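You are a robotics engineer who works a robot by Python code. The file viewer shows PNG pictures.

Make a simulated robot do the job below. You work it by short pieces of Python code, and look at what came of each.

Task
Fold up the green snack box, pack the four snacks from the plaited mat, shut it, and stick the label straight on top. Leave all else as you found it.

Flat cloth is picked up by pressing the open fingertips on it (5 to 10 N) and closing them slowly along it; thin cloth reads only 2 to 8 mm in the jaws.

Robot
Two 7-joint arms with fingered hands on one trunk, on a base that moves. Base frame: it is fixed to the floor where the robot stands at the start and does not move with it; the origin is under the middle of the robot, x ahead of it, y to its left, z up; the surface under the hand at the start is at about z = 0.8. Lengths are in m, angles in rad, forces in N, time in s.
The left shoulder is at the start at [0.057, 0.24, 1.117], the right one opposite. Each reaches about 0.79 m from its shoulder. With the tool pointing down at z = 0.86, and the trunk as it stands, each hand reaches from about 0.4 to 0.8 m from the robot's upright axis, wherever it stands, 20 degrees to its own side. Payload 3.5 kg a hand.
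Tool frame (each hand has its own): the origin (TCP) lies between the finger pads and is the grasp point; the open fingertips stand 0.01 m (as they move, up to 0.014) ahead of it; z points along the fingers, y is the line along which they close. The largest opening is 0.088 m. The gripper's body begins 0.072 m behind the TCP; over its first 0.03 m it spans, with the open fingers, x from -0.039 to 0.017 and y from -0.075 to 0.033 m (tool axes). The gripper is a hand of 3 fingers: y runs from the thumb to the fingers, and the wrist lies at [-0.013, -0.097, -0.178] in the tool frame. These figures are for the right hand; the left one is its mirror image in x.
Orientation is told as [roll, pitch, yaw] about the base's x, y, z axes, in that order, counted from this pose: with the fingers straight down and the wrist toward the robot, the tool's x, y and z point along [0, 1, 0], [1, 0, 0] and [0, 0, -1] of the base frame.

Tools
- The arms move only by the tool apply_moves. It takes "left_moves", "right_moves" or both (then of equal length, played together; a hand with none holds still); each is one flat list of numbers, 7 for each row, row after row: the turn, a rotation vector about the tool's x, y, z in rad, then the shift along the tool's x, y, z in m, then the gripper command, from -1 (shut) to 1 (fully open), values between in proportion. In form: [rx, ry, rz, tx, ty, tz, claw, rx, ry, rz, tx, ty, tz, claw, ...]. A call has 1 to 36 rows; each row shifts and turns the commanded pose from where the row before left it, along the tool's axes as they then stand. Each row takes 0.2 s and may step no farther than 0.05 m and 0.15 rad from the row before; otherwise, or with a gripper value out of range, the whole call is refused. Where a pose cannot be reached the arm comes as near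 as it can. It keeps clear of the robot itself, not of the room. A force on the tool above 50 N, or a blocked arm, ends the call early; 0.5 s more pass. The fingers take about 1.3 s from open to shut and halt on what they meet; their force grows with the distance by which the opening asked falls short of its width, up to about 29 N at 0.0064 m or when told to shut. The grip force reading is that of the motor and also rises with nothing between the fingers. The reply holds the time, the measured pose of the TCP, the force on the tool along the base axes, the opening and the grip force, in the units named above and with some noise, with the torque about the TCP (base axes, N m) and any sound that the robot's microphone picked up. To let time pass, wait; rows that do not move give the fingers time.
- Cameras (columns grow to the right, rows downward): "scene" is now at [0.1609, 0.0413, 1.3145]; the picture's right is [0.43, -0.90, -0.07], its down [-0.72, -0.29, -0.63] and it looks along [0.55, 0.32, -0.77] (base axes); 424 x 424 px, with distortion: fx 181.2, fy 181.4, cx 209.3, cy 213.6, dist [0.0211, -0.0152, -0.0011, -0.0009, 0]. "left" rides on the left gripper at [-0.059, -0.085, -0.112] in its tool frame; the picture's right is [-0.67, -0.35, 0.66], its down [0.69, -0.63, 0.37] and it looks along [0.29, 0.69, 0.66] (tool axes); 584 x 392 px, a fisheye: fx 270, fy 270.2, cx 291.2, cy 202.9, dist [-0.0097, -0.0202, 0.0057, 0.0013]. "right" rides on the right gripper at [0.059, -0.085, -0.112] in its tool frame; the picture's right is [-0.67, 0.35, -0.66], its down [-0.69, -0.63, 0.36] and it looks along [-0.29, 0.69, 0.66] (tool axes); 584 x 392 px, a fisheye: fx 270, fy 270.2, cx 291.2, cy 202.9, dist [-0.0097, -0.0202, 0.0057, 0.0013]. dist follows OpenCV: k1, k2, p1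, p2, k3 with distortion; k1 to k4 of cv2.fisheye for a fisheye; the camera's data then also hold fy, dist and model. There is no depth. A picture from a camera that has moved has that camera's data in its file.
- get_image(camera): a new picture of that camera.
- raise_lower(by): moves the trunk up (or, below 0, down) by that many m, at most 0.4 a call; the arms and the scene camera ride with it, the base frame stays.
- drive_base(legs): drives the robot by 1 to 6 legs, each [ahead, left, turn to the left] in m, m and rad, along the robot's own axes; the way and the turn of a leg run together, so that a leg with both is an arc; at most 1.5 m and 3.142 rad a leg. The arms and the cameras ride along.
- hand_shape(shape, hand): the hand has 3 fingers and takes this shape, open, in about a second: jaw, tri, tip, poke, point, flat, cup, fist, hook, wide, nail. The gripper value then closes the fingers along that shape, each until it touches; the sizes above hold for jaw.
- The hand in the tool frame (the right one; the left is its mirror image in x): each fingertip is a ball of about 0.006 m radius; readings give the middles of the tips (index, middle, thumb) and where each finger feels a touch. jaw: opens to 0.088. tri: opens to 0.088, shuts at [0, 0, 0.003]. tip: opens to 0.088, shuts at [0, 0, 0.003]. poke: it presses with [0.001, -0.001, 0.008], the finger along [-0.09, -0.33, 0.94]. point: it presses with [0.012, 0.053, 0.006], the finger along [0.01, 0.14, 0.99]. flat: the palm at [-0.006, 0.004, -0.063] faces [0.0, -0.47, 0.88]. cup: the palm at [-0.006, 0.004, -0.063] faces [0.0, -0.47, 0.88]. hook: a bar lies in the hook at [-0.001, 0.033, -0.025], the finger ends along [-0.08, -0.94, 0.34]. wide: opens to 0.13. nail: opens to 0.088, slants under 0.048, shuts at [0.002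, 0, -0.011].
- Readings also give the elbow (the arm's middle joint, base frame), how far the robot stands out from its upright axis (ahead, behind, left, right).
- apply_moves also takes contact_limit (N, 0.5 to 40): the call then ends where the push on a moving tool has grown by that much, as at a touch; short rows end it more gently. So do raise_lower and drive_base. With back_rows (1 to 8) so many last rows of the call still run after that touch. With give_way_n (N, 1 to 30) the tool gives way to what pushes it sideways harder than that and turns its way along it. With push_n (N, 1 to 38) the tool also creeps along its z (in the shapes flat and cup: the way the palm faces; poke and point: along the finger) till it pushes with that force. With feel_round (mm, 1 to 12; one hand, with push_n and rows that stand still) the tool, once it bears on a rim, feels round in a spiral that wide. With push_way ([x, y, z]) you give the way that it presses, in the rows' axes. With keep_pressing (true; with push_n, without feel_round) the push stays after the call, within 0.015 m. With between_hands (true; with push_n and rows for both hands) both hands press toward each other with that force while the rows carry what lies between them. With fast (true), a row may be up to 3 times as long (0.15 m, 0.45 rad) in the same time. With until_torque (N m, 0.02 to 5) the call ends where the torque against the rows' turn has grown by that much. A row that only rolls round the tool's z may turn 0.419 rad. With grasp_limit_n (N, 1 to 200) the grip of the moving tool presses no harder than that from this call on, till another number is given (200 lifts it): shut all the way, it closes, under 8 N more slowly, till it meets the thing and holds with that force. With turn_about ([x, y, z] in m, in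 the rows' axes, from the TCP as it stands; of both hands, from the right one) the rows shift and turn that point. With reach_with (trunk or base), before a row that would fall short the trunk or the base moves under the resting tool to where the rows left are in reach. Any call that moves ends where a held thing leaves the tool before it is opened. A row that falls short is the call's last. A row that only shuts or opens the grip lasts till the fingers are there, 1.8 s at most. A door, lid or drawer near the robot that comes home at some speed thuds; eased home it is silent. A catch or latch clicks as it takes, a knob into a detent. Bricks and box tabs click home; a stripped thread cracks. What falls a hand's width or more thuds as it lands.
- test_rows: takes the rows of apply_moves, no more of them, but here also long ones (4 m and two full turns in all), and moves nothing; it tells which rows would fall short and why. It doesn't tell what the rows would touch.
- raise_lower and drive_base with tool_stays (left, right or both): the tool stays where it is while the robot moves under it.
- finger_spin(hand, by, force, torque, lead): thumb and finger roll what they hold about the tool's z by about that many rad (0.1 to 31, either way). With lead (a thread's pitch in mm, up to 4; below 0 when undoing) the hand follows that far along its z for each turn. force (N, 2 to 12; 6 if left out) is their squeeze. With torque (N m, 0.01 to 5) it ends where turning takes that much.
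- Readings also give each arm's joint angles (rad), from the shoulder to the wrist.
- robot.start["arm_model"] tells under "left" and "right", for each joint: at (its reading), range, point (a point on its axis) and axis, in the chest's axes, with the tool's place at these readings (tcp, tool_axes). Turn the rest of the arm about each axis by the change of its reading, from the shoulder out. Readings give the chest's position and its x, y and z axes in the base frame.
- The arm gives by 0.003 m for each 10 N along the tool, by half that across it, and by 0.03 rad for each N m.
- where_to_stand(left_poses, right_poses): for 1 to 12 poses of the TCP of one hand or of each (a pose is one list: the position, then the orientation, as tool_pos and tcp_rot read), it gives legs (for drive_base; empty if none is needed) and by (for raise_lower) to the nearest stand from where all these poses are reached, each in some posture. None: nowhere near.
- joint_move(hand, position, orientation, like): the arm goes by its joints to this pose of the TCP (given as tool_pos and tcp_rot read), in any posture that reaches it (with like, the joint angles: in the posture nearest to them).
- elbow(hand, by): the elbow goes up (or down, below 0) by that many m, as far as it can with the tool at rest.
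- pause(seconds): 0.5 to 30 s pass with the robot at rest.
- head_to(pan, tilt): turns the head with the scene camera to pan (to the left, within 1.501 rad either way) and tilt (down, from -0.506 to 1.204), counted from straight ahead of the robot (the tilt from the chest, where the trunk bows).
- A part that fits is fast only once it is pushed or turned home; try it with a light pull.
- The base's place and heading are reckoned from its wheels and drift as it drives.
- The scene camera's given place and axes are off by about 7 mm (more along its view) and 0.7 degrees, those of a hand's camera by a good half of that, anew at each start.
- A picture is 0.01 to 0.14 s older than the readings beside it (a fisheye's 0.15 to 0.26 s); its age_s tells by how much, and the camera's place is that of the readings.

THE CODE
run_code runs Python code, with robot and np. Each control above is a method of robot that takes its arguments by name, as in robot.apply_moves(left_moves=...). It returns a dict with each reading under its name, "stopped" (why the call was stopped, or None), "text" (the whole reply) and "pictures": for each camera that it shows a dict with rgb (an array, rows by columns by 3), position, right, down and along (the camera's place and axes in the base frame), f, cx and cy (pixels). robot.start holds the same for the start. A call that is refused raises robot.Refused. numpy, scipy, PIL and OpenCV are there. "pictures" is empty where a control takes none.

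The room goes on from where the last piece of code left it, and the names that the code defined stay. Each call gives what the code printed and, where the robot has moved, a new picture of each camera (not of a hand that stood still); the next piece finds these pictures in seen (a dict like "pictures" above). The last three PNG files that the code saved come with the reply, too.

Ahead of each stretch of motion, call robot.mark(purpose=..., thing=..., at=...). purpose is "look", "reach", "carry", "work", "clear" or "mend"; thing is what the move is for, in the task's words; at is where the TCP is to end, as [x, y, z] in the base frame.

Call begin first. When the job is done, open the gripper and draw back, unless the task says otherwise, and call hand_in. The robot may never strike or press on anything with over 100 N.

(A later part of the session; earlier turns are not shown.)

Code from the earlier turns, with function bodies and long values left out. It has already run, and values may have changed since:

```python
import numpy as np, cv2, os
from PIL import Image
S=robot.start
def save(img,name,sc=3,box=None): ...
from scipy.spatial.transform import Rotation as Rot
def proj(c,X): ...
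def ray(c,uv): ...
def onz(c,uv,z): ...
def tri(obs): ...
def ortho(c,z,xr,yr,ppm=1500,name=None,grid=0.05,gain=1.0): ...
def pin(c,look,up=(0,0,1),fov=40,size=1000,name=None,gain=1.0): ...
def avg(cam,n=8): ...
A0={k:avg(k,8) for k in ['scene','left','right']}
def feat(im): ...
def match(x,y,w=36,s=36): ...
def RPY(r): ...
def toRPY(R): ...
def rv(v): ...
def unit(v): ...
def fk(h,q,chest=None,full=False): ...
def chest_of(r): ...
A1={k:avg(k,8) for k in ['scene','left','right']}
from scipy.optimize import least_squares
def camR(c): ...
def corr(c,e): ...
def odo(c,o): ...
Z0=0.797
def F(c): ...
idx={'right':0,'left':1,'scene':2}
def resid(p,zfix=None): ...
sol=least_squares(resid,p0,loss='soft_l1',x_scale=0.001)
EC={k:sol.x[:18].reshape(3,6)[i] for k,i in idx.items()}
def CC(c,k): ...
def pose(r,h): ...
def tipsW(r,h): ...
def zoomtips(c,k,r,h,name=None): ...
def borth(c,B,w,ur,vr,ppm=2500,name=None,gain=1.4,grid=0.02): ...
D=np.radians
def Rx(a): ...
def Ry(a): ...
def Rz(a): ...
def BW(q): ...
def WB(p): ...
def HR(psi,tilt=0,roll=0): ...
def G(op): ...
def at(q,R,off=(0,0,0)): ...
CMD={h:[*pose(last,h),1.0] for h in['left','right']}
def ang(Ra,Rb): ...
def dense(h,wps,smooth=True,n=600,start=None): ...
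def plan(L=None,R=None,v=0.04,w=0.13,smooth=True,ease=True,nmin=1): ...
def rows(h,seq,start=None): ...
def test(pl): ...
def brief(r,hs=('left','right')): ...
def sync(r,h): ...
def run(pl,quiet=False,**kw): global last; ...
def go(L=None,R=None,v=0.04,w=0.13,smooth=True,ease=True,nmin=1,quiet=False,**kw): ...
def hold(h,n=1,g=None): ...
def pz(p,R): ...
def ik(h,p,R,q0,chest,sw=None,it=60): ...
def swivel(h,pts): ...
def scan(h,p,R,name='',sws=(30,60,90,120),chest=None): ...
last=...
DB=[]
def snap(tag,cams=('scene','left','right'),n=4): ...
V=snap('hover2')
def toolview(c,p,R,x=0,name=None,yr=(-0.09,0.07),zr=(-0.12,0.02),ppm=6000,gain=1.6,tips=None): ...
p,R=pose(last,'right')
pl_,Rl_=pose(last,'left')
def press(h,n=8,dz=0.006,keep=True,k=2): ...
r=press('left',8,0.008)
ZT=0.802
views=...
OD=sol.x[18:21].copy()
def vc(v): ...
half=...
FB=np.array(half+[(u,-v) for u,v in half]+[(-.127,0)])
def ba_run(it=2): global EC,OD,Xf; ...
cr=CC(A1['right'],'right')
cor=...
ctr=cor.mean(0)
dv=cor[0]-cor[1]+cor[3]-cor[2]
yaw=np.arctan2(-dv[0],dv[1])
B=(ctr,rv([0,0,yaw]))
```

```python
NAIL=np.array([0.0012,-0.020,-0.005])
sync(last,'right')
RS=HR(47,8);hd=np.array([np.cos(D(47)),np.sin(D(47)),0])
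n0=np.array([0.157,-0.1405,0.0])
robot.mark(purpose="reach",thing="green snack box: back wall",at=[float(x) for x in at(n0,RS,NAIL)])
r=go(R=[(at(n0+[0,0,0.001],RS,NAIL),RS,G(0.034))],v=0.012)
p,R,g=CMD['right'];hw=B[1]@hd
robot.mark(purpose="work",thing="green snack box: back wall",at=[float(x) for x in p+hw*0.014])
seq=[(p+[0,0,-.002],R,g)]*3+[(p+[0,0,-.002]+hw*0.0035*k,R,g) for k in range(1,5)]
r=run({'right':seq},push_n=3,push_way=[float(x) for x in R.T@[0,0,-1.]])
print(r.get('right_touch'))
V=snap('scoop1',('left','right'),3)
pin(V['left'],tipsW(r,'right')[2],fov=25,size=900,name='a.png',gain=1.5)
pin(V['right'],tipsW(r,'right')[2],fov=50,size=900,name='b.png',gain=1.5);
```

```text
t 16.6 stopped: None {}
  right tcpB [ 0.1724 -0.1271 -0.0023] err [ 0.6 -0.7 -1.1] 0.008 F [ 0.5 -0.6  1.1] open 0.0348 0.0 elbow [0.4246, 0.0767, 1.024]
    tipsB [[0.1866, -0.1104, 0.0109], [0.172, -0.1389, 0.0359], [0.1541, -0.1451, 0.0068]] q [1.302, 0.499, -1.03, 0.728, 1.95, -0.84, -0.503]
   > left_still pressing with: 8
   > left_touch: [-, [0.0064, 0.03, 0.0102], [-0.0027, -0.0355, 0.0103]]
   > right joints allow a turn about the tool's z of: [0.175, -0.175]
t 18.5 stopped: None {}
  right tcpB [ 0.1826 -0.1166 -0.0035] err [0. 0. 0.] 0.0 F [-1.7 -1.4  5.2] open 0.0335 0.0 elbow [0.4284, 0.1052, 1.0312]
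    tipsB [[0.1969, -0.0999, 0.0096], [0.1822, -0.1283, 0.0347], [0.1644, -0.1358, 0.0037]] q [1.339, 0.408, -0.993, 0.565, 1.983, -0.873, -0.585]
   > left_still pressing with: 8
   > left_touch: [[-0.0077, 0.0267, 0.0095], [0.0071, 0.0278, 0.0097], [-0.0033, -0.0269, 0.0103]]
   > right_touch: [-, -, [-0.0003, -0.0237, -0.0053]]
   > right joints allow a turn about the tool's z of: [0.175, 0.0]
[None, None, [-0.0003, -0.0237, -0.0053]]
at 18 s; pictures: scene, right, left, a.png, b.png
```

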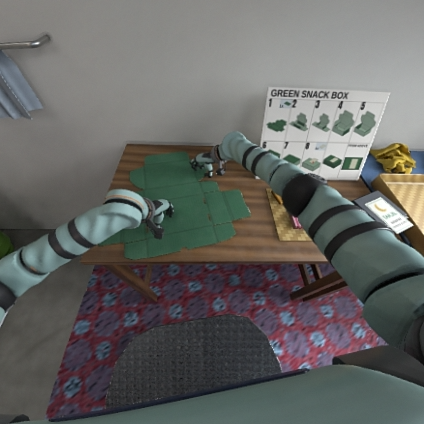

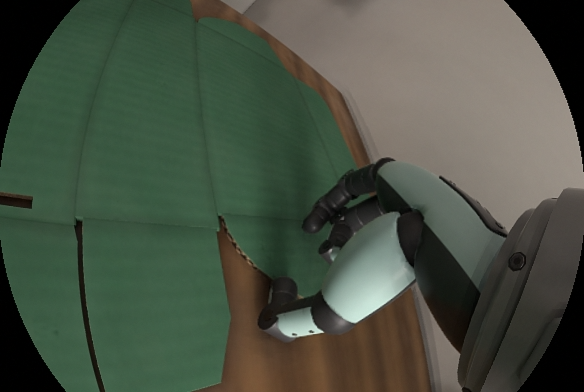

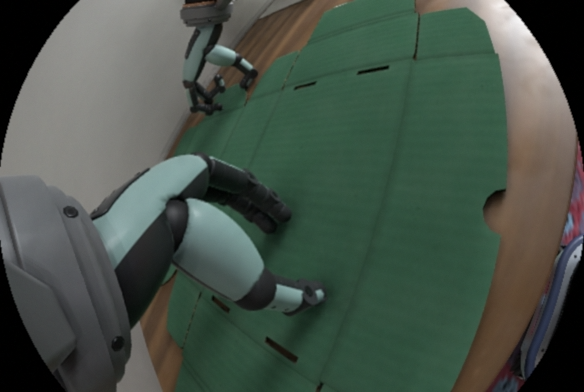

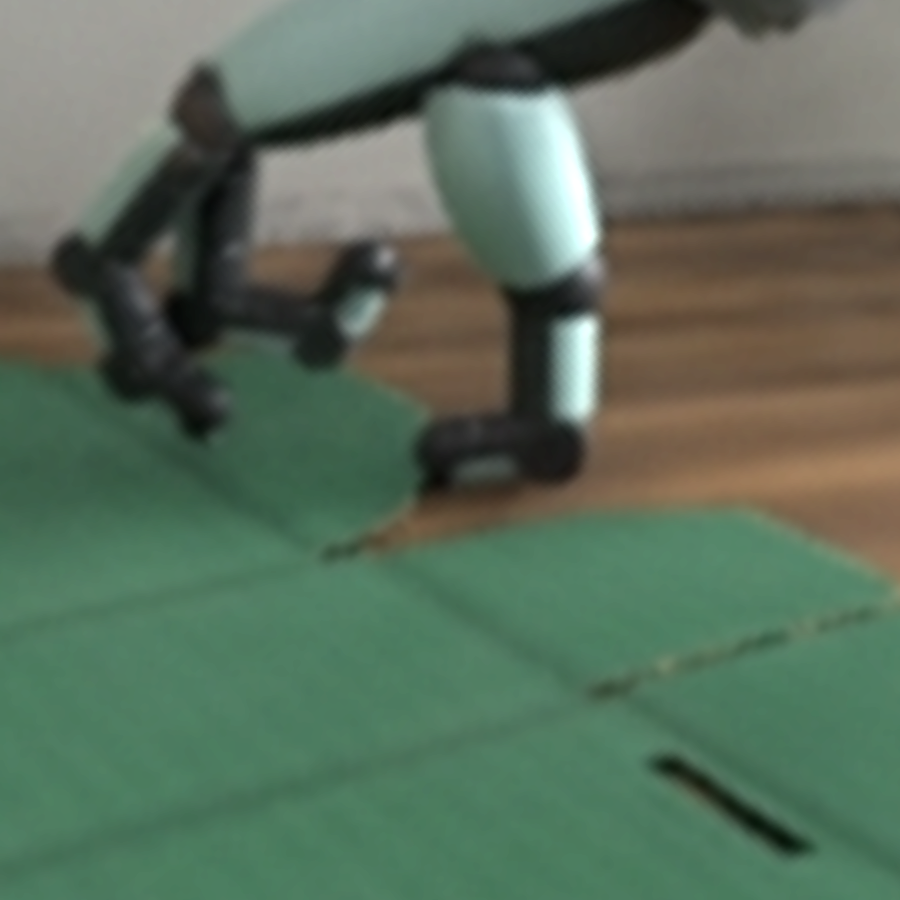

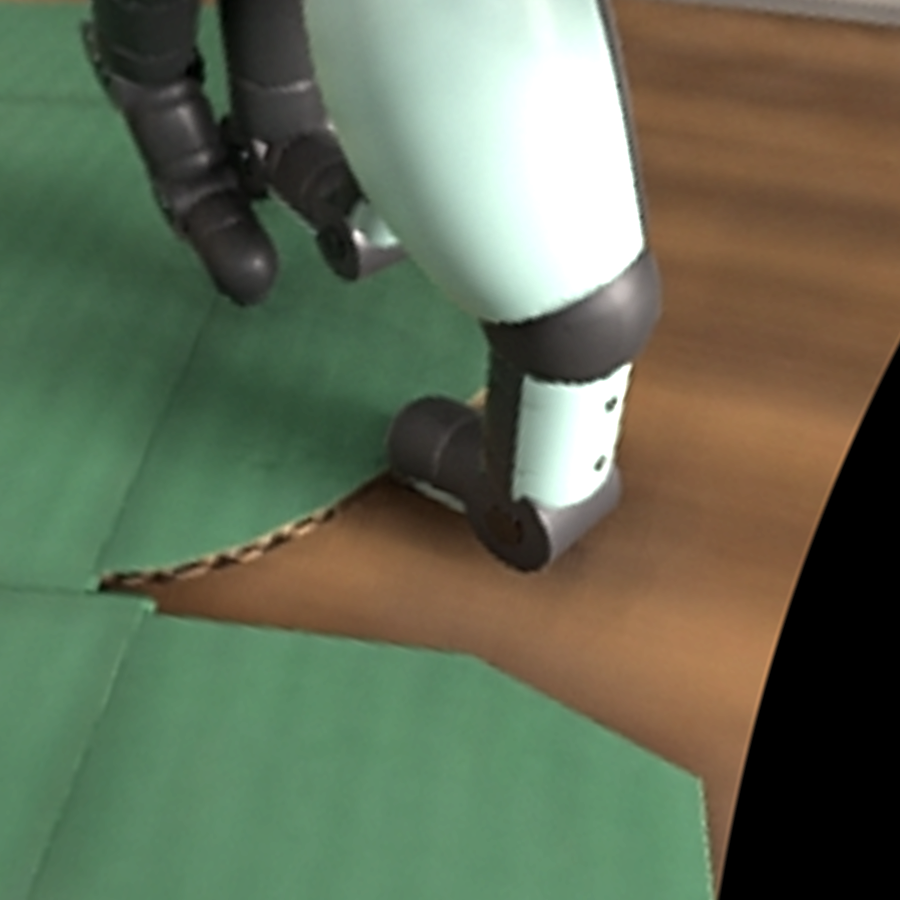

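```python
TEXR=(-0.19,0.39);TEXV=(-0.3,0.3)
B0=(B[0].copy(),B[1].copy())
REF=[feat(borth(vc(views[i]),B0,0,TEXR,TEXV,2000,grid=0,gain=1.3)) for i in(0,3)]
def track(cams,feats,Bg=None,s=40,w=28,thr=0.75,verbose=True):
    Bg=Bg or B;src=[];dst=[];wt=[]
    for c in cams:
        f=feat(borth(c,Bg,0,TEXR,TEXV,2000,grid=0,gain=1.3))
        for u,v_ in feats:
            r_=int(round((TEXR[1]-u)*2000));c_=int(round((TEXV[1]-v_)*2000))
            ref=REF[0 if v_>-0.105 and not (u>0.24 and v_<0) else 1]
            if min(r_,c_)-w-s<0: continue
            m=cv2.matchTemplate(f[r_-w-s:r_+w+s,c_-w-s:c_+w+s],ref[r_-w:r_+w,c_-w:c_+w],cv2.TM_CCOEFF_NORMED);_,mx,_,loc=cv2.minMaxLoc(m)
            if mx>thr and 0<loc[0]<2*s and 0<loc[1]<2*s: src.append((u,v_));dst.append((u-(loc[1]-s)/2000,v_-(loc[0]-s)/2000))
    src=np.array(src);dst=np.array(dst)
    def rs(p): return ((src@rv([0,0,p[2]])[:2,:2].T+p[:2])-dst).ravel()
    s_=least_squares(rs,np.zeros(3),loss='cauchy',f_scale=0.001)
    e=np.linalg.norm(s_.fun.reshape(-1,2),axis=1)
    if verbose: print('n',len(src),'inl',(e<0.002).sum(),'shift',s_.x[:2],'deg',np.degrees(s_.x[2]),'med',np.median(e))
    return (Bg[0]+Bg[1]@[s_.x[0],s_.x[1],0],Bg[1]@rv([0,0,s_.x[2]]))
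B=track([V['left'],V['right']],FB);B=track([V['left'],V['right']],FB,s=16)
p,R=pose(last,'right');print(WB(tipsW(last,'right')),WB(p+R@last['right_touch'][2]))
im=borth(V['right'],B,0,(0.10,0.26),(-0.19,-0.06),7000,'a.png',grid=0.01)
im=borth(CC(DB[1][1]['right'],'right'),B0,0,(0.10,0.26),(-0.19,-0.06),7000,'b.png',grid=0.01)
pin(V['left'],tipsW(last,'right')[2],fov=9,size=900,name='c.png',gain=1.8);
```

```text
n 30 inl 14 shift [0.0017 0.0002] deg 1.1219273540124453 med 0.0020722698545326103
n 27 inl 18 shift [-0.     -0.0001] deg -0.030498970771534593 med 0.0014313411945452896
[[ 0.1932 -0.1037  0.0096]
 [ 0.178  -0.1319  0.0347]
 [ 0.16   -0.139   0.0037]] [ 0.1621 -0.1379 -0.0016]
at 18 s; pictures: a.png, b.png, c.png
```

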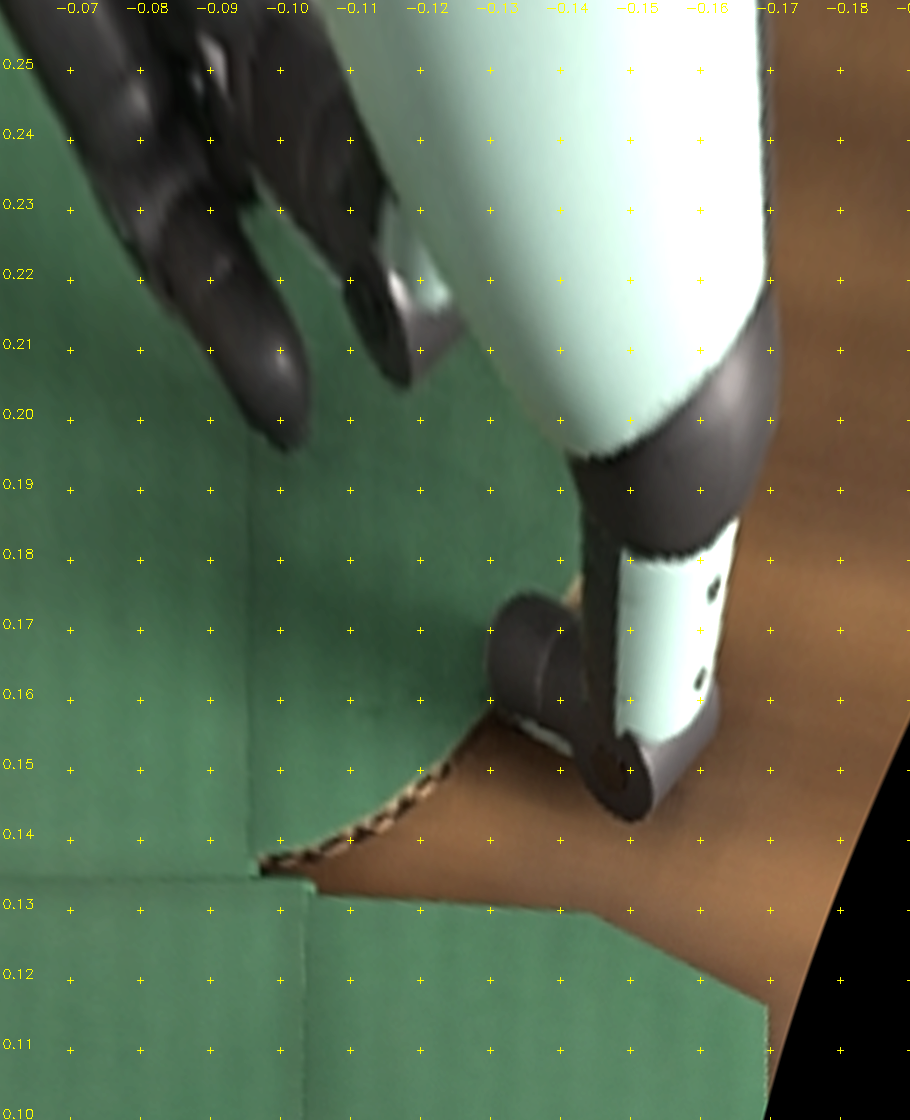

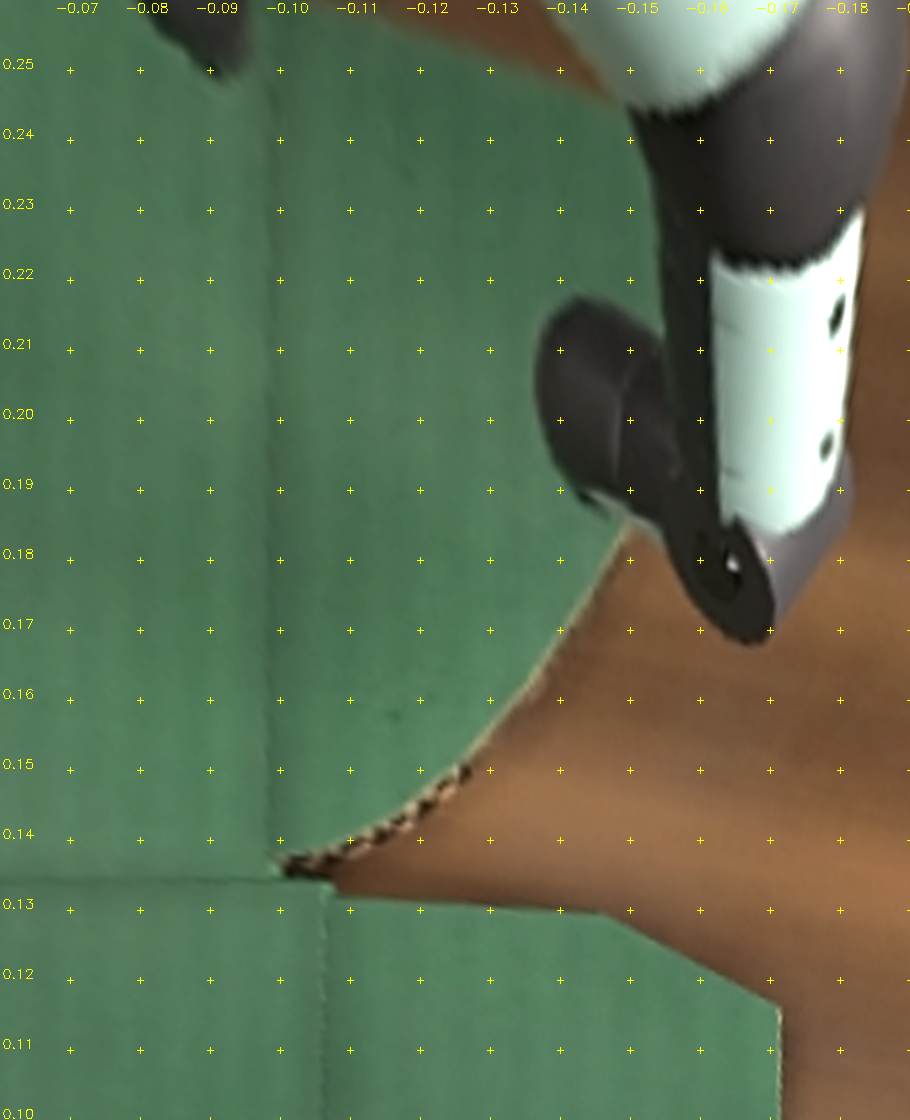

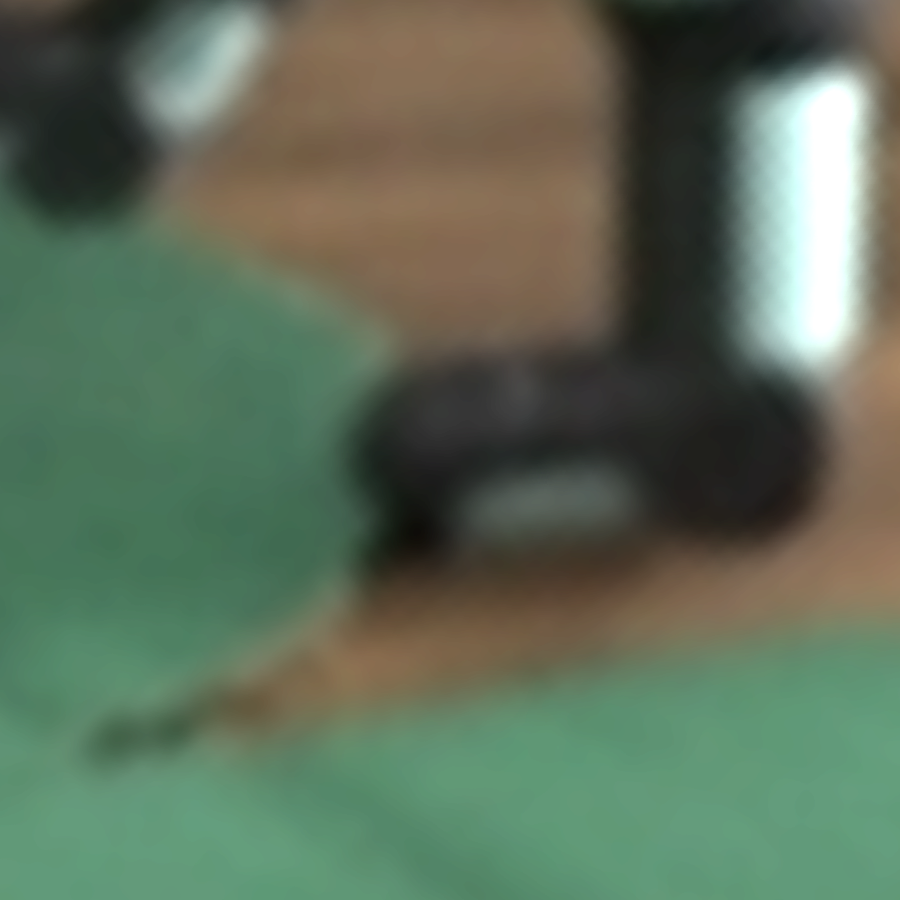

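```python
robot.mark(purpose="work",thing="green snack box: hold the base",at=[float(x) for x in CMD['left'][0]])
r=press('left',15,0.0,k=1)
sync(last,'right')
p,R,g=CMD['right'];nW=p+R@NAIL;hw=unit([R[0,1],R[1,1],0]);ax=np.cross(hw,[0,0,1.])
seq=[]
for k in range(1,11):
    Rk=rv(ax*D(3*k))@R;nk=nW+hw*(0.002+0.0012*k)+[0,0,0.0013*k-0.001]
    seq.append((nk-Rk@NAIL,Rk,g))
robot.mark(purpose="work",thing="green snack box: back wall",at=[float(x) for x in seq[-1][0]])
r=run({'right':seq})
def look(pt,fl=25,fr=50,cams=('left','right'),n=3,tag=''):
    global V
    V=snap(tag,cams,n)
    for k in cams: pin(V[k],pt,fov={'left':fl,'right':fr,'scene':28}[k],size=900,name='v_'+k+'.png',gain=1.5)
look(tipsW(r,'right')[2])
```

```text
t 19.4 stopped: None {}
  left tcpB [-0.0267  0.0409  0.0099] err [0. 0. 0.] 0.0 F [ 0.5  0.5 12.6] open 0.0423 0.4 elbow [0.3356, 0.7386, 0.9355]
    tipsB [[-0.0082, 0.0225, 0.0071], [0.0018, 0.0306, 0.0066], [-0.0466, 0.0555, 0.0084]] q [0.838, 0.661, -0.82, 1.984, 1.025, -1.546, 1.114]
   > left_mean force: [0.44, 0.44, 12.23]
   > left_still pressing with: 15
   > left_touch: [[-0.0072, 0.0269, 0.0088], [0.007, 0.0274, 0.009], [-0.0023, -0.0277, 0.0088]]
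   > right_mean force: [-1.34, -1.72, 4.38]
   > right_touch: [-, -, [-0.0001, -0.0229, -0.0065]]
   > left joints allow a turn about the tool's z of: [4.887, -1.571]
t 22.3 stopped: None {}
  right tcpB [ 0.1878 -0.1108  0.0174] err [ 1.5  0.  -1.6] 0.006 F [ 0.2 -0.2  0.4] open 0.0329 0.0 elbow [0.392, 0.0783, 0.9569]
    tipsB [[0.1958, -0.1011, 0.0397], [0.1747, -0.1352, 0.0462], [0.1698, -0.1278, 0.012]] q [1.052, 0.394, -0.532, 0.745, 2.203, -0.698, -1.218]
   > left_still pressing with: 15
   > left_touch: [[-0.009, 0.0295, 0.0093], -, [-0.0033, -0.032, 0.0093]]
   > right joints allow a turn about the tool's z of: [0.349, -0.175]
at 22 s; pictures: scene, right, left, v_left.png, v_right.png
```

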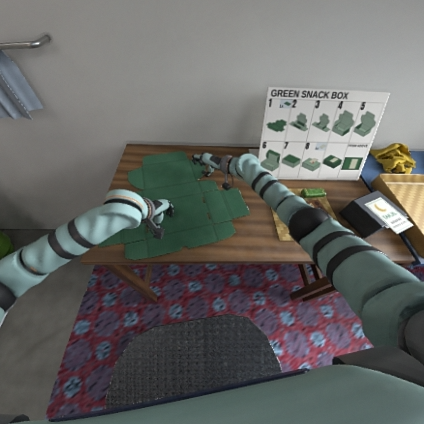

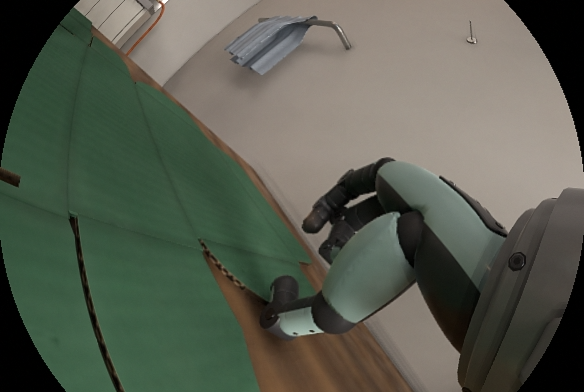

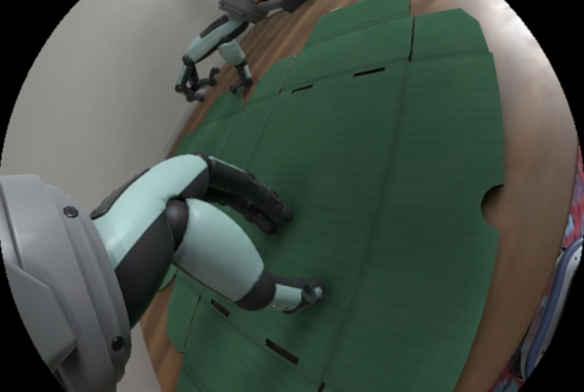

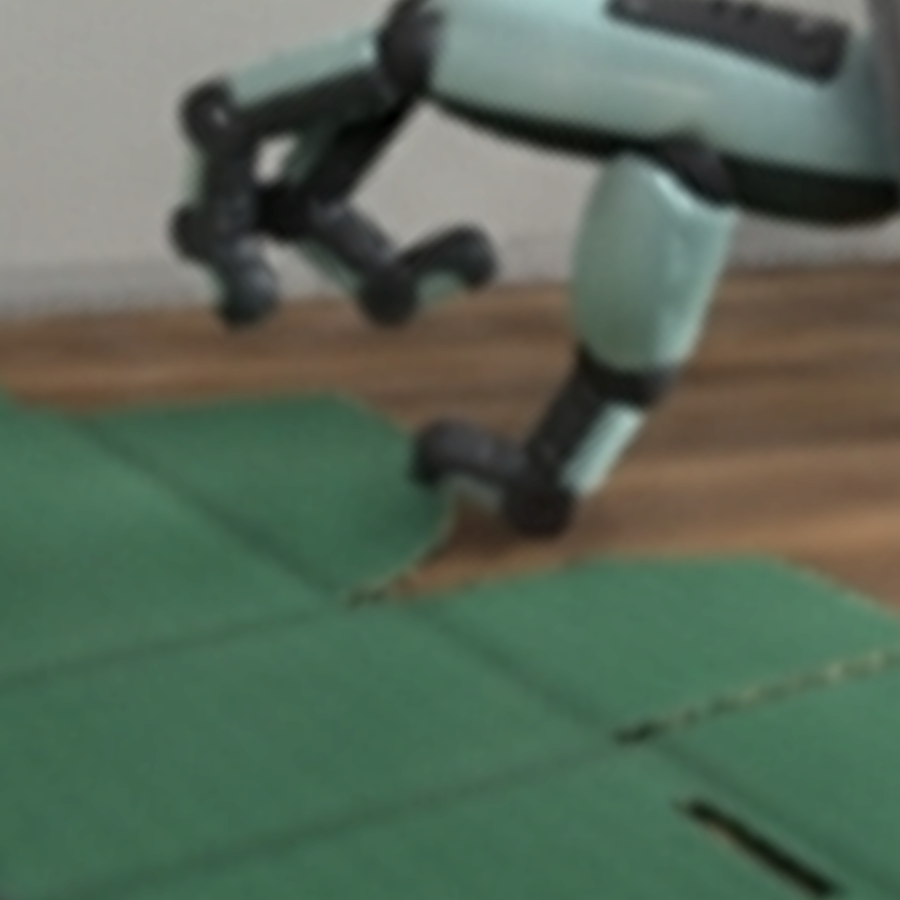

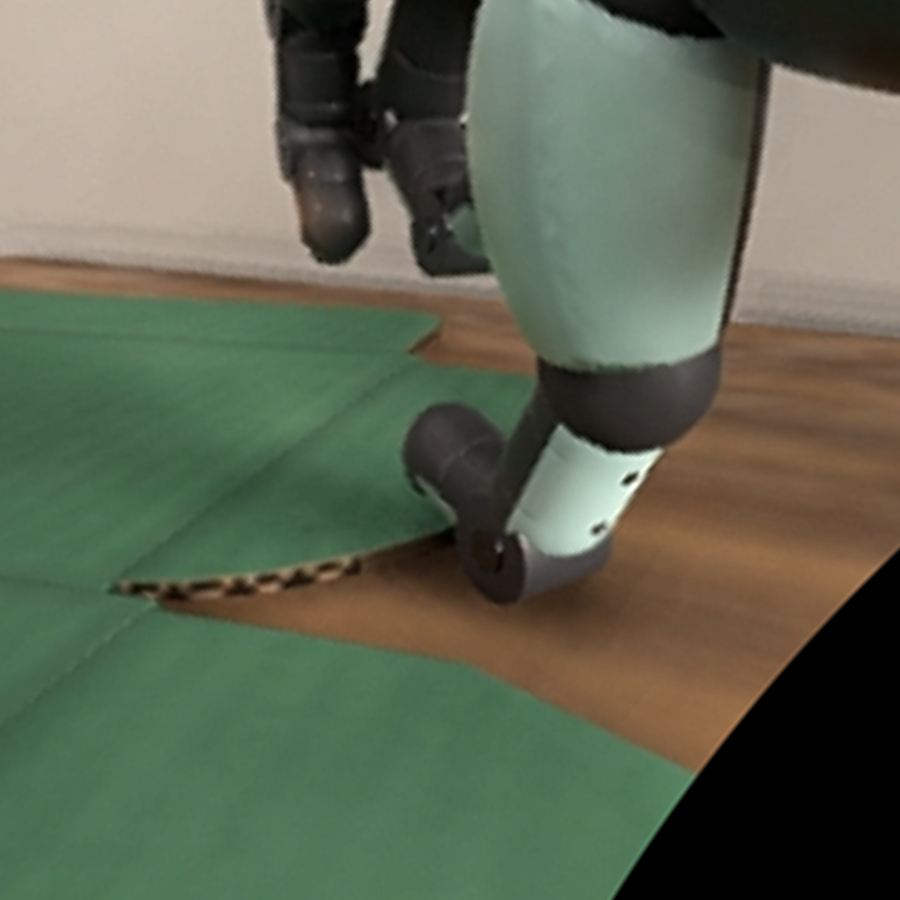

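```python
V=snap('x',('scene','left','right'),3)
B=track([V['left'],V['scene']],FB);B=track([V['left'],V['scene']],FB,s=16)
print(B[0],np.degrees(np.arctan2(B[1][1,0],B[1][0,0])))
cr=CC(A1['right'],'right')
def tpt(c_,r_): return onz(cr,proj(A1['right'],[0.95-r_/2000,0.72-c_/2000,Z0]),0.800)
TE=dict(FL=tpt(110,1011),L2=tpt(236,10),F2=tpt(935,1122),F1=tpt(480,1058))
for k,v in TE.items(): print(k,v,WB(v))
Bn=(BW((-0.03,0.105,0)),B[1])
Bs=B;B=Bn
for k,v in TE.items(): print(k,WB(v))
def HU(psi,tau,roll=0): return B[1]@Ry(-roll)@B[1].T@HR(psi+180,-tau)
FT=np.array([0.002,0.050,0.002])
CH=chest_of(last)
for nm,R_,q in [('under',HU(-70,70),(0.177,0.13,-0.015)),('under',HU(-60,70),(0.177,0.13,-0.015)),('mid',HU(-70,70,30),(0.125,0.10,0.08)),('end',HU(-70,70,60),(0.03,0.10,0.095)),('front',HU(-15,70),(-0.12,0.06,-0.015)),('front2',HU(-15,70),(-0.06,0.06,0.045)),('front3',HU(-35,70),(-0.12,0.07,-0.015)),('side',HU(-90,70),(0,0.2,-0.015))]:
    scan('left',at(q,R_,FT),R_,nm,sws=(30,60,90))
B=Bs
```

```text
n 45 inl 29 shift [0.0023 0.0028] deg 1.5095370596138553 med 0.0015525399295873597
n 43 inl 34 shift [-0.0001 -0.0001] deg 0.05686631091472062 med 0.0015449227084111416
[0.5746 0.3925 0.802 ] 7.559574537039198
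FL [0.4429 0.666  0.8   ] [-0.0946  0.2884 -0.002 ]
L2 [0.9359 0.6057 0.8   ] [ 0.3862  0.1638 -0.002 ]
F2 [0.3903 0.2575 0.8   ] [-0.2005 -0.1096 -0.002 ]
F1 [0.4207 0.483  0.8   ] [-0.1407  0.1099 -0.002 ]
FL [-0.0646  0.1834 -0.002 ]
L2 [ 0.4162  0.0588 -0.002 ]
F2 [-0.1705 -0.2146 -0.002 ]
F1 [-0.1107  0.0049 -0.002 ]
under
  sw 30 e0.000 [ 0.84  0.57  0.    1.12  1.62 -1.86  2.69] elb [0.34 0.73 0.94] wr [0.62 0.75 0.99] OK
  sw 60 e0.000 [ 0.9   0.83 -0.47  1.13  1.89 -1.5   2.63] elb [0.34 0.78 0.99] wr [0.62 0.75 0.99] OK
  sw 90 e0.000 [ 1.12  1.03 -1.06  1.14  2.21 -1.14  2.48] elb [0.35 0.8  1.05] wr [0.63 0.75 0.99] OK
under
  sw 30 e0.000 [ 0.77  0.56  0.    1.25  1.51 -1.78  2.87] elb [0.33 0.73 0.93] wr [0.61 0.73 0.99] OK
  sw 60 e0.000 [ 0.84  0.85 -0.46  1.25  1.75 -1.41  2.85] elb [0.33 0.79 0.98] wr [0.61 0.73 0.99] OK
  sw 90 e0.000 [ 1.08  1.07 -1.04  1.27  2.04 -1.02  2.73] elb [0.34 0.81 1.05] wr [0.61 0.73 0.99] OK
mid
  sw 30 e0.000 [ 0.47  0.55  0.08  1.94  1.36 -1.6   2.72] elb [0.25 0.75 0.88] wr [0.49 0.7  1.03] OK
  sw 60 e0.000 [ 0.5   0.97 -0.25  1.95  1.37 -1.14  2.82] elb [0.24 0.83 0.96] wr [0.49 0.7  1.03] OK
  sw 90 e0.000 [ 0.79  1.34 -0.78  1.96  1.29 -0.67  2.98] elb [0.26 0.87 1.07] wr [0.49 0.7  1.03] OK
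end
  sw 30 e0.000 [-0.08  0.41  0.08  2.34  0.99 -0.89  2.12] elb [0.08 0.72 0.84] wr [0.34 0.68 0.95] OK
  sw 60 e0.000 [-0.06  0.88 -0.16  2.34  0.49 -0.57  2.75] elb [0.1  0.83 0.92] wr [0.34 0.68 0.95] OK
  sw 90 e0.000 [ 0.16  1.32 -0.56  2.35 -0.26 -0.6  -2.48] elb [0.16 0.89 1.03] wr [0.34 0.68 0.95] OK
front
  sw 30 e0.000 [ 0.12  0.54 -0.57  2.58  0.82 -2.16 -1.69] elb [0.13 0.74 0.85] wr [0.29 0.54 0.99] 
  sw 60 e0.000 [ 0.47  0.92 -0.93  2.6   0.91 -2.04 -1.24] elb [0.23 0.82 0.93] wr [0.29 0.54 0.99] 
  sw 90 e0.000 [ 1.07  1.09 -1.55  2.62  0.87 -1.84 -0.83] elb [0.33 0.82 1.04] wr [0.29 0.54 0.99] 
front2
  sw 30 e0.000 [ 0.38  0.46 -0.36  2.52  1.32 -2.56 -1.5 ] elb [0.22 0.72 0.85] wr [0.34 0.55 1.05] 
  sw 60 e0.000 [ 0.61  0.89 -0.65  2.53  1.31 -2.17 -1.28] elb [0.27 0.81 0.95] wr [0.34 0.55 1.05] 
  sw 90 e0.000 [ 1.12  1.2  -1.23  2.56  1.19 -1.74 -1.08] elb [0.32 0.83 1.08] wr [0.34 0.55 1.05] 
front3
  sw 30 e0.000 [-0.03  0.51 -0.28  2.58  1.01 -1.94 -2.34] elb [0.09 0.74 0.85] wr [0.29 0.59 0.99] 
  sw 60 e0.000 [ 0.17  0.96 -0.56  2.6   0.94 -1.65 -2.  ] elb [0.16 0.84 0.93] wr [0.29 0.59 0.99] 
  sw 90 e0.000 [ 0.69  1.3  -1.16  2.62  0.76 -1.38 -1.6 ] elb [0.25 0.87 1.04] wr [0.29 0.59 0.99] 
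side
  sw 30 e0.000 [ 0.36  0.6   0.3   1.72  2.16 -2.49  2.85] elb [0.21 0.77 0.88] wr [0.48 0.81 0.99] OK
  sw 60 e0.000 [ 0.31  0.98 -0.03  1.71  2.12 -1.85  2.55] elb [0.2  0.85 0.95] wr [0.48 0.81 0.99] OK
  sw 90 e0.000 [ 0.45  1.35 -0.5   1.72  2.25 -1.33  2.28] elb [0.21 0.89 1.05] wr [0.48 0.81 0.99] OK
at 22 s; pictures: none, as the robot has not moved
```

```python
def jpath(h,pa,Ra,pb,Rb,qa,qb_guess,swb,n=8,g=(1,1),swa=None):
    ch=chest_of(last)
    qa,e,_=ik(h,pa,Ra,qa,ch,swa);qb,e2,_=ik(h,pb,Rb,qb_guess,ch,D(swb));print('jpath',qa,qb,round(e,4),round(e2,4))
    out=[]
    for t in np.linspace(0,1,n+1)[1:]:
        p,R=fk(h,qa+(qb-qa)*t,ch);R=Rot.from_matrix(R).as_matrix();out.append((p,R,g[0]+(g[1]-g[0])*t))
    out[-1]=(pb,Rb,g[1]);return out
# hand body model (right; x mirrored for left): centre, radius
def body(h,op=0.088):
    a=op/2+0.006
    pts=[((0.005,a,0.002),.006),((-.009,a,.003),.006),((0,-a,.001),.006),((0.003,0.5*a+.028,-.033),.009),((-.014,0.5*a+.028,-.033),.009),((0.008,.025,-.067),.011),((-.012,.025,-.067),.011),
     ((0,-.5*a-.016,-.043),.009),((0,-.028,-.065),.017),((-.005,-.01,-.085),.02),((-.01,-.04,-.1),.028),((-.013,-.064,-.134),.048),((-.013,-.097,-.178),.05),((.059,-.085,-.112),.026),((.035,-.078,-.125),.018)]
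    P_=np.array([p for p,_ in pts]);P_[:,0]*=1 if h=='right' else -1
    return P_,np.array([r for _,r in pts])
def lowest(h,seq):
    o=[]
    for p,R,g in seq:
        P_,r_=body(h,(g+1)*0.044);W=WB(p+P_@R.T);i=np.argmin(W[:,2]-r_);o.append((i,round(W[i,2]-r_[i],3)))
    return o
sync(last,'left');sync(last,'right')
Bn=(BW((-0.03,0.105,0)),B[1])
RU=HU(-70,72,12);pW=Bn[0]+B[1]@np.array([0.162,0.18,0.035])-RU@FT
pl0,Rl0,_=CMD['left'];pa=pl0+[0,0.02,0.06]
jp=jpath('left',pa,Rl0,pW,RU,last['left_joint angles'],[0.9,0.83,-0.47,1.13,1.89,-1.5,2.63],60,g=(0.3,1))
for p,R,g in jp: print(WB(p),R[:,2])
RH=HR(50,0,-12);pH=at((-0.022,-0.03,0.022),RH)
pr0,Rr0,_=CMD['right']
Rw=[(pr0+[-0.012,-0.004,0.035],HR(46,25),G(0.045)),(at((0.07,-0.08,0.06),RH),HR(48,10,-6),0.8),(pH+[0.008,0,0.02],RH,1),(pH,RH,1)]
pl=plan(L=[(pl0+[0,0.003,0.025],Rl0,0.2),(pa,Rl0,0.3)]+jp,R=Rw,v=0.045,w=0.14)
print(len(pl['left']),lowest('left',pl['left']),lowest('right',pl['right']))
test(pl);
```

```text
jpath [ 0.9071  0.7566 -0.7318  2.0775  1.2215 -1.6561  1.1602] [ 0.6603  0.9798 -0.2503  1.4315  1.8605 -1.3913  2.5445] 0.0001 0.0
[-0.0083  0.0764  0.0651] [-0.1209 -0.1609 -0.9795]
[0.0088 0.0942 0.0616] [-0.1938 -0.3386 -0.9207]
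[0.0274 0.1142 0.0609] [-0.2036 -0.519  -0.8302]
[0.0476 0.1374 0.0626] [-0.149  -0.6814 -0.7166]
[0.0686 0.1645 0.0662] [-0.0365 -0.8065 -0.5901]
[0.0899 0.196  0.0711] [ 0.121  -0.8791 -0.4611]
[0.1101 0.2322 0.077 ] [ 0.3056 -0.8895 -0.3397]
[0.1284 0.273  0.0835] [ 0.4967 -0.8356 -0.2346]
22 [(np.int64(1), np.float64(0.021)), (np.int64(1), np.float64(0.062)), (np.int64(1), np.float64(0.059)), (np.int64(1), np.float64(0.054)), (np.int64(1), np.float64(0.049)), (np.int64(1), np.float64(0.045)), (np.int64(1), np.float64(0.042)), (np.int64(1), np.float64(0.038)), (np.int64(1), np.float64(0.035)), (np.int64(1), np.float64(0.033)), (np.int64(1), np.float64(0.031)), (np.int64(1), np.float64(0.029)), (np.int64(1), np.float64(0.027)), (np.int64(1), np.float64(0.026)), (np.int64(1), np.float64(0.025)), (np.int64(1), np.float64(0.025)), (np.int64(1), np.float64(0.024)), (np.int64(1), np.float64(0.025)), (np.int64(1), np.float64(0.025)), (np.int64(1), np.float64(0.026)), (np.int64(1), np.float64(0.027)), (np.int64(1), np.float64(0.027))] [(np.int64(2), np.float64(0.0)), (np.int64(2), np.float64(0.01)), (np.int64(2), np.float64(0.02)), (np.int64(2), np.float64(0.027)), (np.int64(2), np.float64(0.032)), (np.int64(2), np.float64(0.035)), (np.int64(2), np.float64(0.037)), (np.int64(2), np.float64(0.039)), (np.int64(2), np.float64(0.04)), (np.int64(2), np.float64(0.042)), (np.int64(2), np.float64(0.043)), (np.int64(2), np.float64(0.044)), (np.int64(2), np.float64(0.045)), (np.int64(2), np.float64(0.046)), (np.int64(2), np.float64(0.046)), (np.int64(2), np.float64(0.045)), (np.int64(2), np.float64(0.043)), (np.int64(2), np.float64(0.041)), (np.int64(0), np.float64(0.037)), (np.int64(0), np.float64(0.025)), (np.int64(0), np.float64(0.017)), (np.int64(0), np.float64(0.013))]
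every row is in reach
left fingertips at the last pose, as now bent (base frame): [[0.673, 0.688, 0.852], [0.661, 0.682, 0.847], [0.665, 0.669, 0.904]]
right fingertips at the last pose, as now bent (base frame): [[0.566, 0.381, 0.834], [0.554, 0.357, 0.864], [0.541, 0.342, 0.835]]
at 22 s; pictures: scene
```

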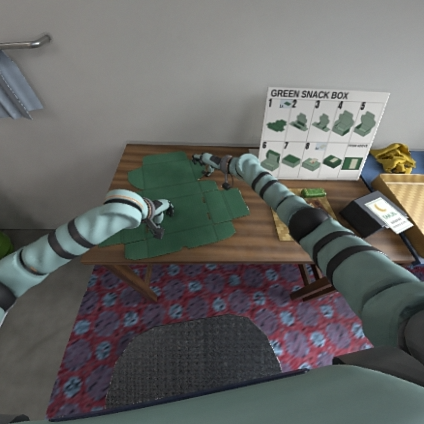

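```python
robot.mark(purpose="mend",thing="green snack box: take the base to slide it to the table's edge",at=[float(x) for x in pH])
r=run(pl)
print(r['right_fingertips'])
```

```text
t 27.7 stopped: None {}
  left tcpB [0.1276 0.2717 0.0755] err [-0.6 -1.3 -8. ] 0.008 F [-0.8  0.4  0.2] open 0.0865 0.1 elbow [0.2771, 0.8302, 0.9796]
    tipsB [[0.1378, 0.2841, 0.0321], [0.1238, 0.281, 0.0254], [0.1237, 0.256, 0.1235]] q [0.649, 0.974, -0.248, 1.45, 1.845, -1.393, 2.562]
  right tcpB [-0.0242 -0.0293  0.0233] err [-2.3  0.4  1.3] 0.002 F [-0.1  0.1 -0.1] open 0.086 0.2 elbow [0.4126, 0.0185, 1.053]
    tipsB [[0.0082, 0.0074, 0.0212], [-0.027, -0.0315, 0.0631], [-0.0562, -0.0677, 0.0225]] q [1.342, 0.738, -1.356, 1.88, 1.058, -1.098, 0.869]
   > left joints allow a turn about the tool's z of: [1.222, -0.873]
   > right joints allow a turn about the tool's z of: [1.92, -4.538]
[[-0.0008, 0.049, 0.0024], [-0.0075, -0.0034, -0.0391], [0.0, -0.05, 0.0008]]
at 28 s; pictures: scene, right, left
```

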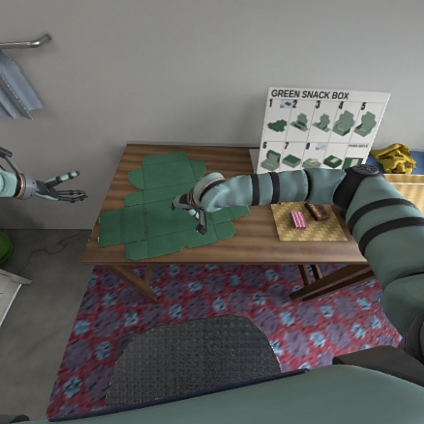

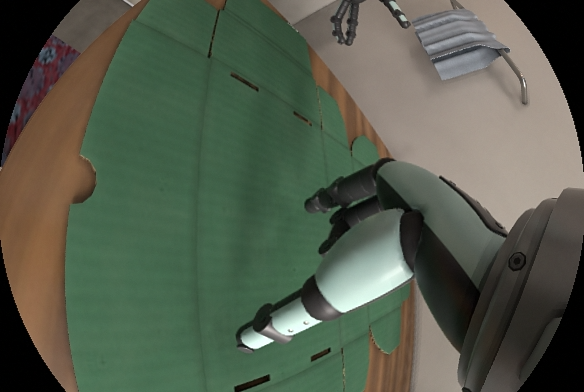

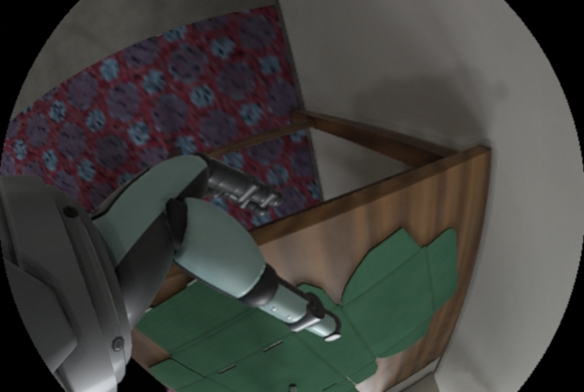

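```python
sync(last,'left')
snap('predrag',('left','right'),2)
robot.mark(purpose="work",thing="green snack box: slide to the table's corner",at=[float(x) for x in CMD['right'][0]+B[1]@np.array([-0.03,0.105,-0.014])])
p,R,g=CMD['right']
r=run({'right':[(p+[0,0,-0.007],R,g),(p+[0,0,-0.012],R,g)]+[(p+[0,0,-0.012],R,g)]*2},push_n=7,push_way=[float(x) for x in R.T@[0,0,-1.]],keep_pressing=True)
p,R,g=CMD['right'];d=B[1]@np.array([-0.03,0.105,0])
fr_=np.cumsum([.4,.8,1,1,1,1,.8,.4]);fr_/=fr_[-1]
r=run({'right':[(p+d*f,R,g) for f in fr_]+[(p+d,R,g)]},push_n=7,push_way=[float(x) for x in R.T@[0,0,-1.]],keep_pressing=True)
V=snap('dragged',('scene','left','right'),3)
Bg=(B[0]+d,B[1])
B=track([V['left'],V['right'],V['scene']],FB,Bg);B=track([V['left'],V['right'],V['scene']],FB,s=16)
print(B[0],np.degrees(np.arctan2(B[1][1,0],B[1][0,0])))
borth(V['left'],B,0,(-0.15,0.35),(-0.05,0.3),2500,'a.png');borth(V['right'],B,0,(-0.17,0.2),(-0.15,0.3),2500,'b.png');
```

```text
t 29.0 stopped: None {}
  right tcpB [-0.0242 -0.0289  0.0056] err [0. 0. 0.] 0.0 F [-0.6 -0.6  7.8] open 0.08 0.1 elbow [0.4107, 0.0197, 1.0427]
    tipsB [[0.0083, 0.0078, 0.0036], [-0.027, -0.0311, 0.0454], [-0.0566, -0.0677, 0.0047]] q [1.311, 0.721, -1.363, 1.852, 1.014, -1.073, 0.857]
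   > left_mean force: [0.14, 0.25, 0.06]
   > right_mean force: [-0.47, 0.01, 7.87]
   > right_still pressing with: 7
   > right_touch: [[0.0018, 0.0534, 0.007], -, [-0.0006, -0.0517, 0.0075]]
   > right joints allow a turn about the tool's z of: [2.094, -4.538]
t 31.3 stopped: None {}
  right tcpB [-0.0504  0.0762  0.0099] err [0. 0. 0.] 0.0 F [ 3.  -3.1 10.2] open 0.0756 0.1 elbow [0.4238, 0.1011, 1.0229]
    tipsB [[-0.0242, 0.1048, 0.0068], [-0.0536, 0.0736, 0.0496], [-0.0821, 0.0384, 0.0078]] q [1.344, 0.421, -1.361, 1.775, 0.965, -1.293, 1.087]
   > right_still pressing with: 7
   > right_touch: [[0.0031, 0.0428, 0.0093], -, -]
   > right joints allow a turn about the tool's z of: [1.571, -2.269]
n 4 inl 1 shift [-0.0154  0.0019] deg -1.145689327032048 med 0.015232377133322764
Traceback (most recent call last):
  File "code25", line 12, in <module>
    B=track([V['left'],V['right'],V['scene']],FB,Bg);B=track([V['left'],V['right'],V['scene']],FB,s=16)
                                                       ~~~~~^^^^^^^^^^^^^^^^^^^^^^^^^^^^^^^^^^^^^^^^^^^
  File "code20", line 17, in track
    s_=least_squares(rs,np.zeros(3),loss='cauchy',f_scale=0.001)
  File "code20", line 16, in rs
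    def rs(p): return ((src@rv([0,0,p[2]])[:2,:2].T+p[:2])-dst).ravel()
                        ~~~^~~~~~~~~~~~~~~~~~~~~~~~
ValueError: matmul: Input operand 1 has a mismatch in its core dimension 0, with gufunc signature (n?,k),(k,m?)->(n?,m?) (size 2 is different from 0)
at 32 s; pictures: scene, right
```

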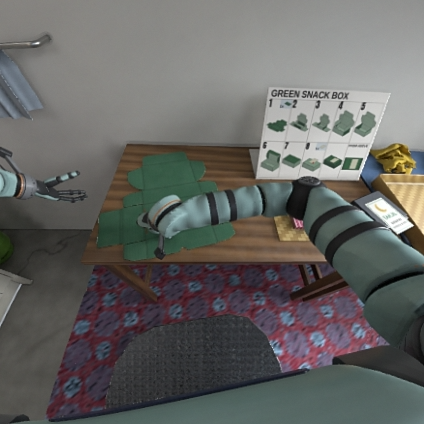

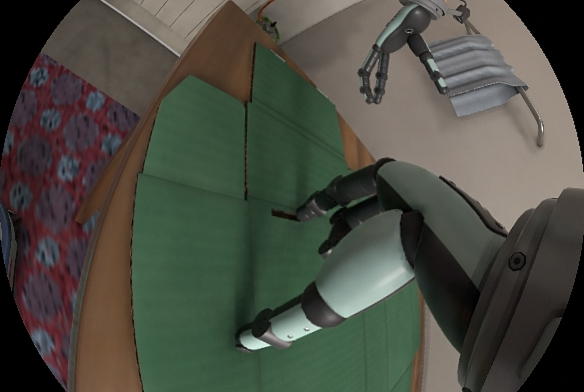

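```python
B=(Bn[0]-B[1]@np.array([-0.03,0.105,0]),Bn[1]) if False else Bs
B=track([V['left'],V['right'],V['scene']],FB,B);B=track([V['left'],V['right'],V['scene']],FB,s=16)
print(B[0],np.degrees(np.arctan2(B[1][1,0],B[1][0,0])))
RH=HR(60,0,-12);pH=at((-0.018,-0.02,0.022),RH)
p,R,g=CMD['right']
robot.mark(purpose="mend",thing="green snack box: new hold on the base with the pads",at=[float(x) for x in pH])
r=go(R=[(p+[0,-0.004,0.02],R,1),(pH+[0,0.015,0.006],RH,1),(pH,RH,1)],v=0.04)
r=robot.hand_shape(shape="wide",hand="right");last=r;brief(r,('right',));print(r['right_fingertips'])
V=snap('wide',('left','right'),3)
p,R=pose(r,'right');toolview(V['right'],p,R,0.0,'a.png',yr=(-0.1,0.1),zr=(-0.1,0.03),ppm=5000,tips=r['right_fingertips']);
```

```text
n 55 inl 25 shift [-0.0039  0.0014] deg -0.36459289113889365 med 0.002182934053447553
n 48 inl 23 shift [-0.0001  0.0001] deg 0.05501284298651262 med 0.0021515405399622333
[0.5705 0.3935 0.802 ] 7.249994488886817
t 33.9 stopped: None {}
  right tcpB [-0.0216 -0.0216  0.0196] err [-3.4 -2.  -2.4] 0.019 F [ 0.5 -1.2  0.5] open 0.0826 0.1 elbow [0.4138, 0.0187, 1.0513]
    tipsB [[0.0028, 0.0215, 0.0157], [-0.0235, -0.0236, 0.0595], [-0.0458, -0.0646, 0.0191]] q [1.337, 0.724, -1.337, 1.831, 1.168, -1.009, 0.581]
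   > right joints allow a turn about the tool's z of: [2.094, -4.363]
t 34.8 stopped: None {}
  right tcpB [-0.0216 -0.021   0.0197] err [-3.5 -1.5 -2.3] 0.021 F [-0.5 -0.2  0.2] open 0.1276 0.0 elbow [0.4142, 0.0182, 1.0523]
    tipsB [[0.006, 0.043, 0.0276], [0.0173, 0.0317, 0.0287], [-0.0575, -0.0807, 0.0331]] q [1.337, 0.723, -1.339, 1.831, 1.168, -1.011, 0.583]
[[0.0055, 0.0692, -0.0106], [-0.0098, 0.0649, -0.0084], [-0.0007, -0.0698, -0.0122]]
at 35 s; pictures: scene, right, a.png
```

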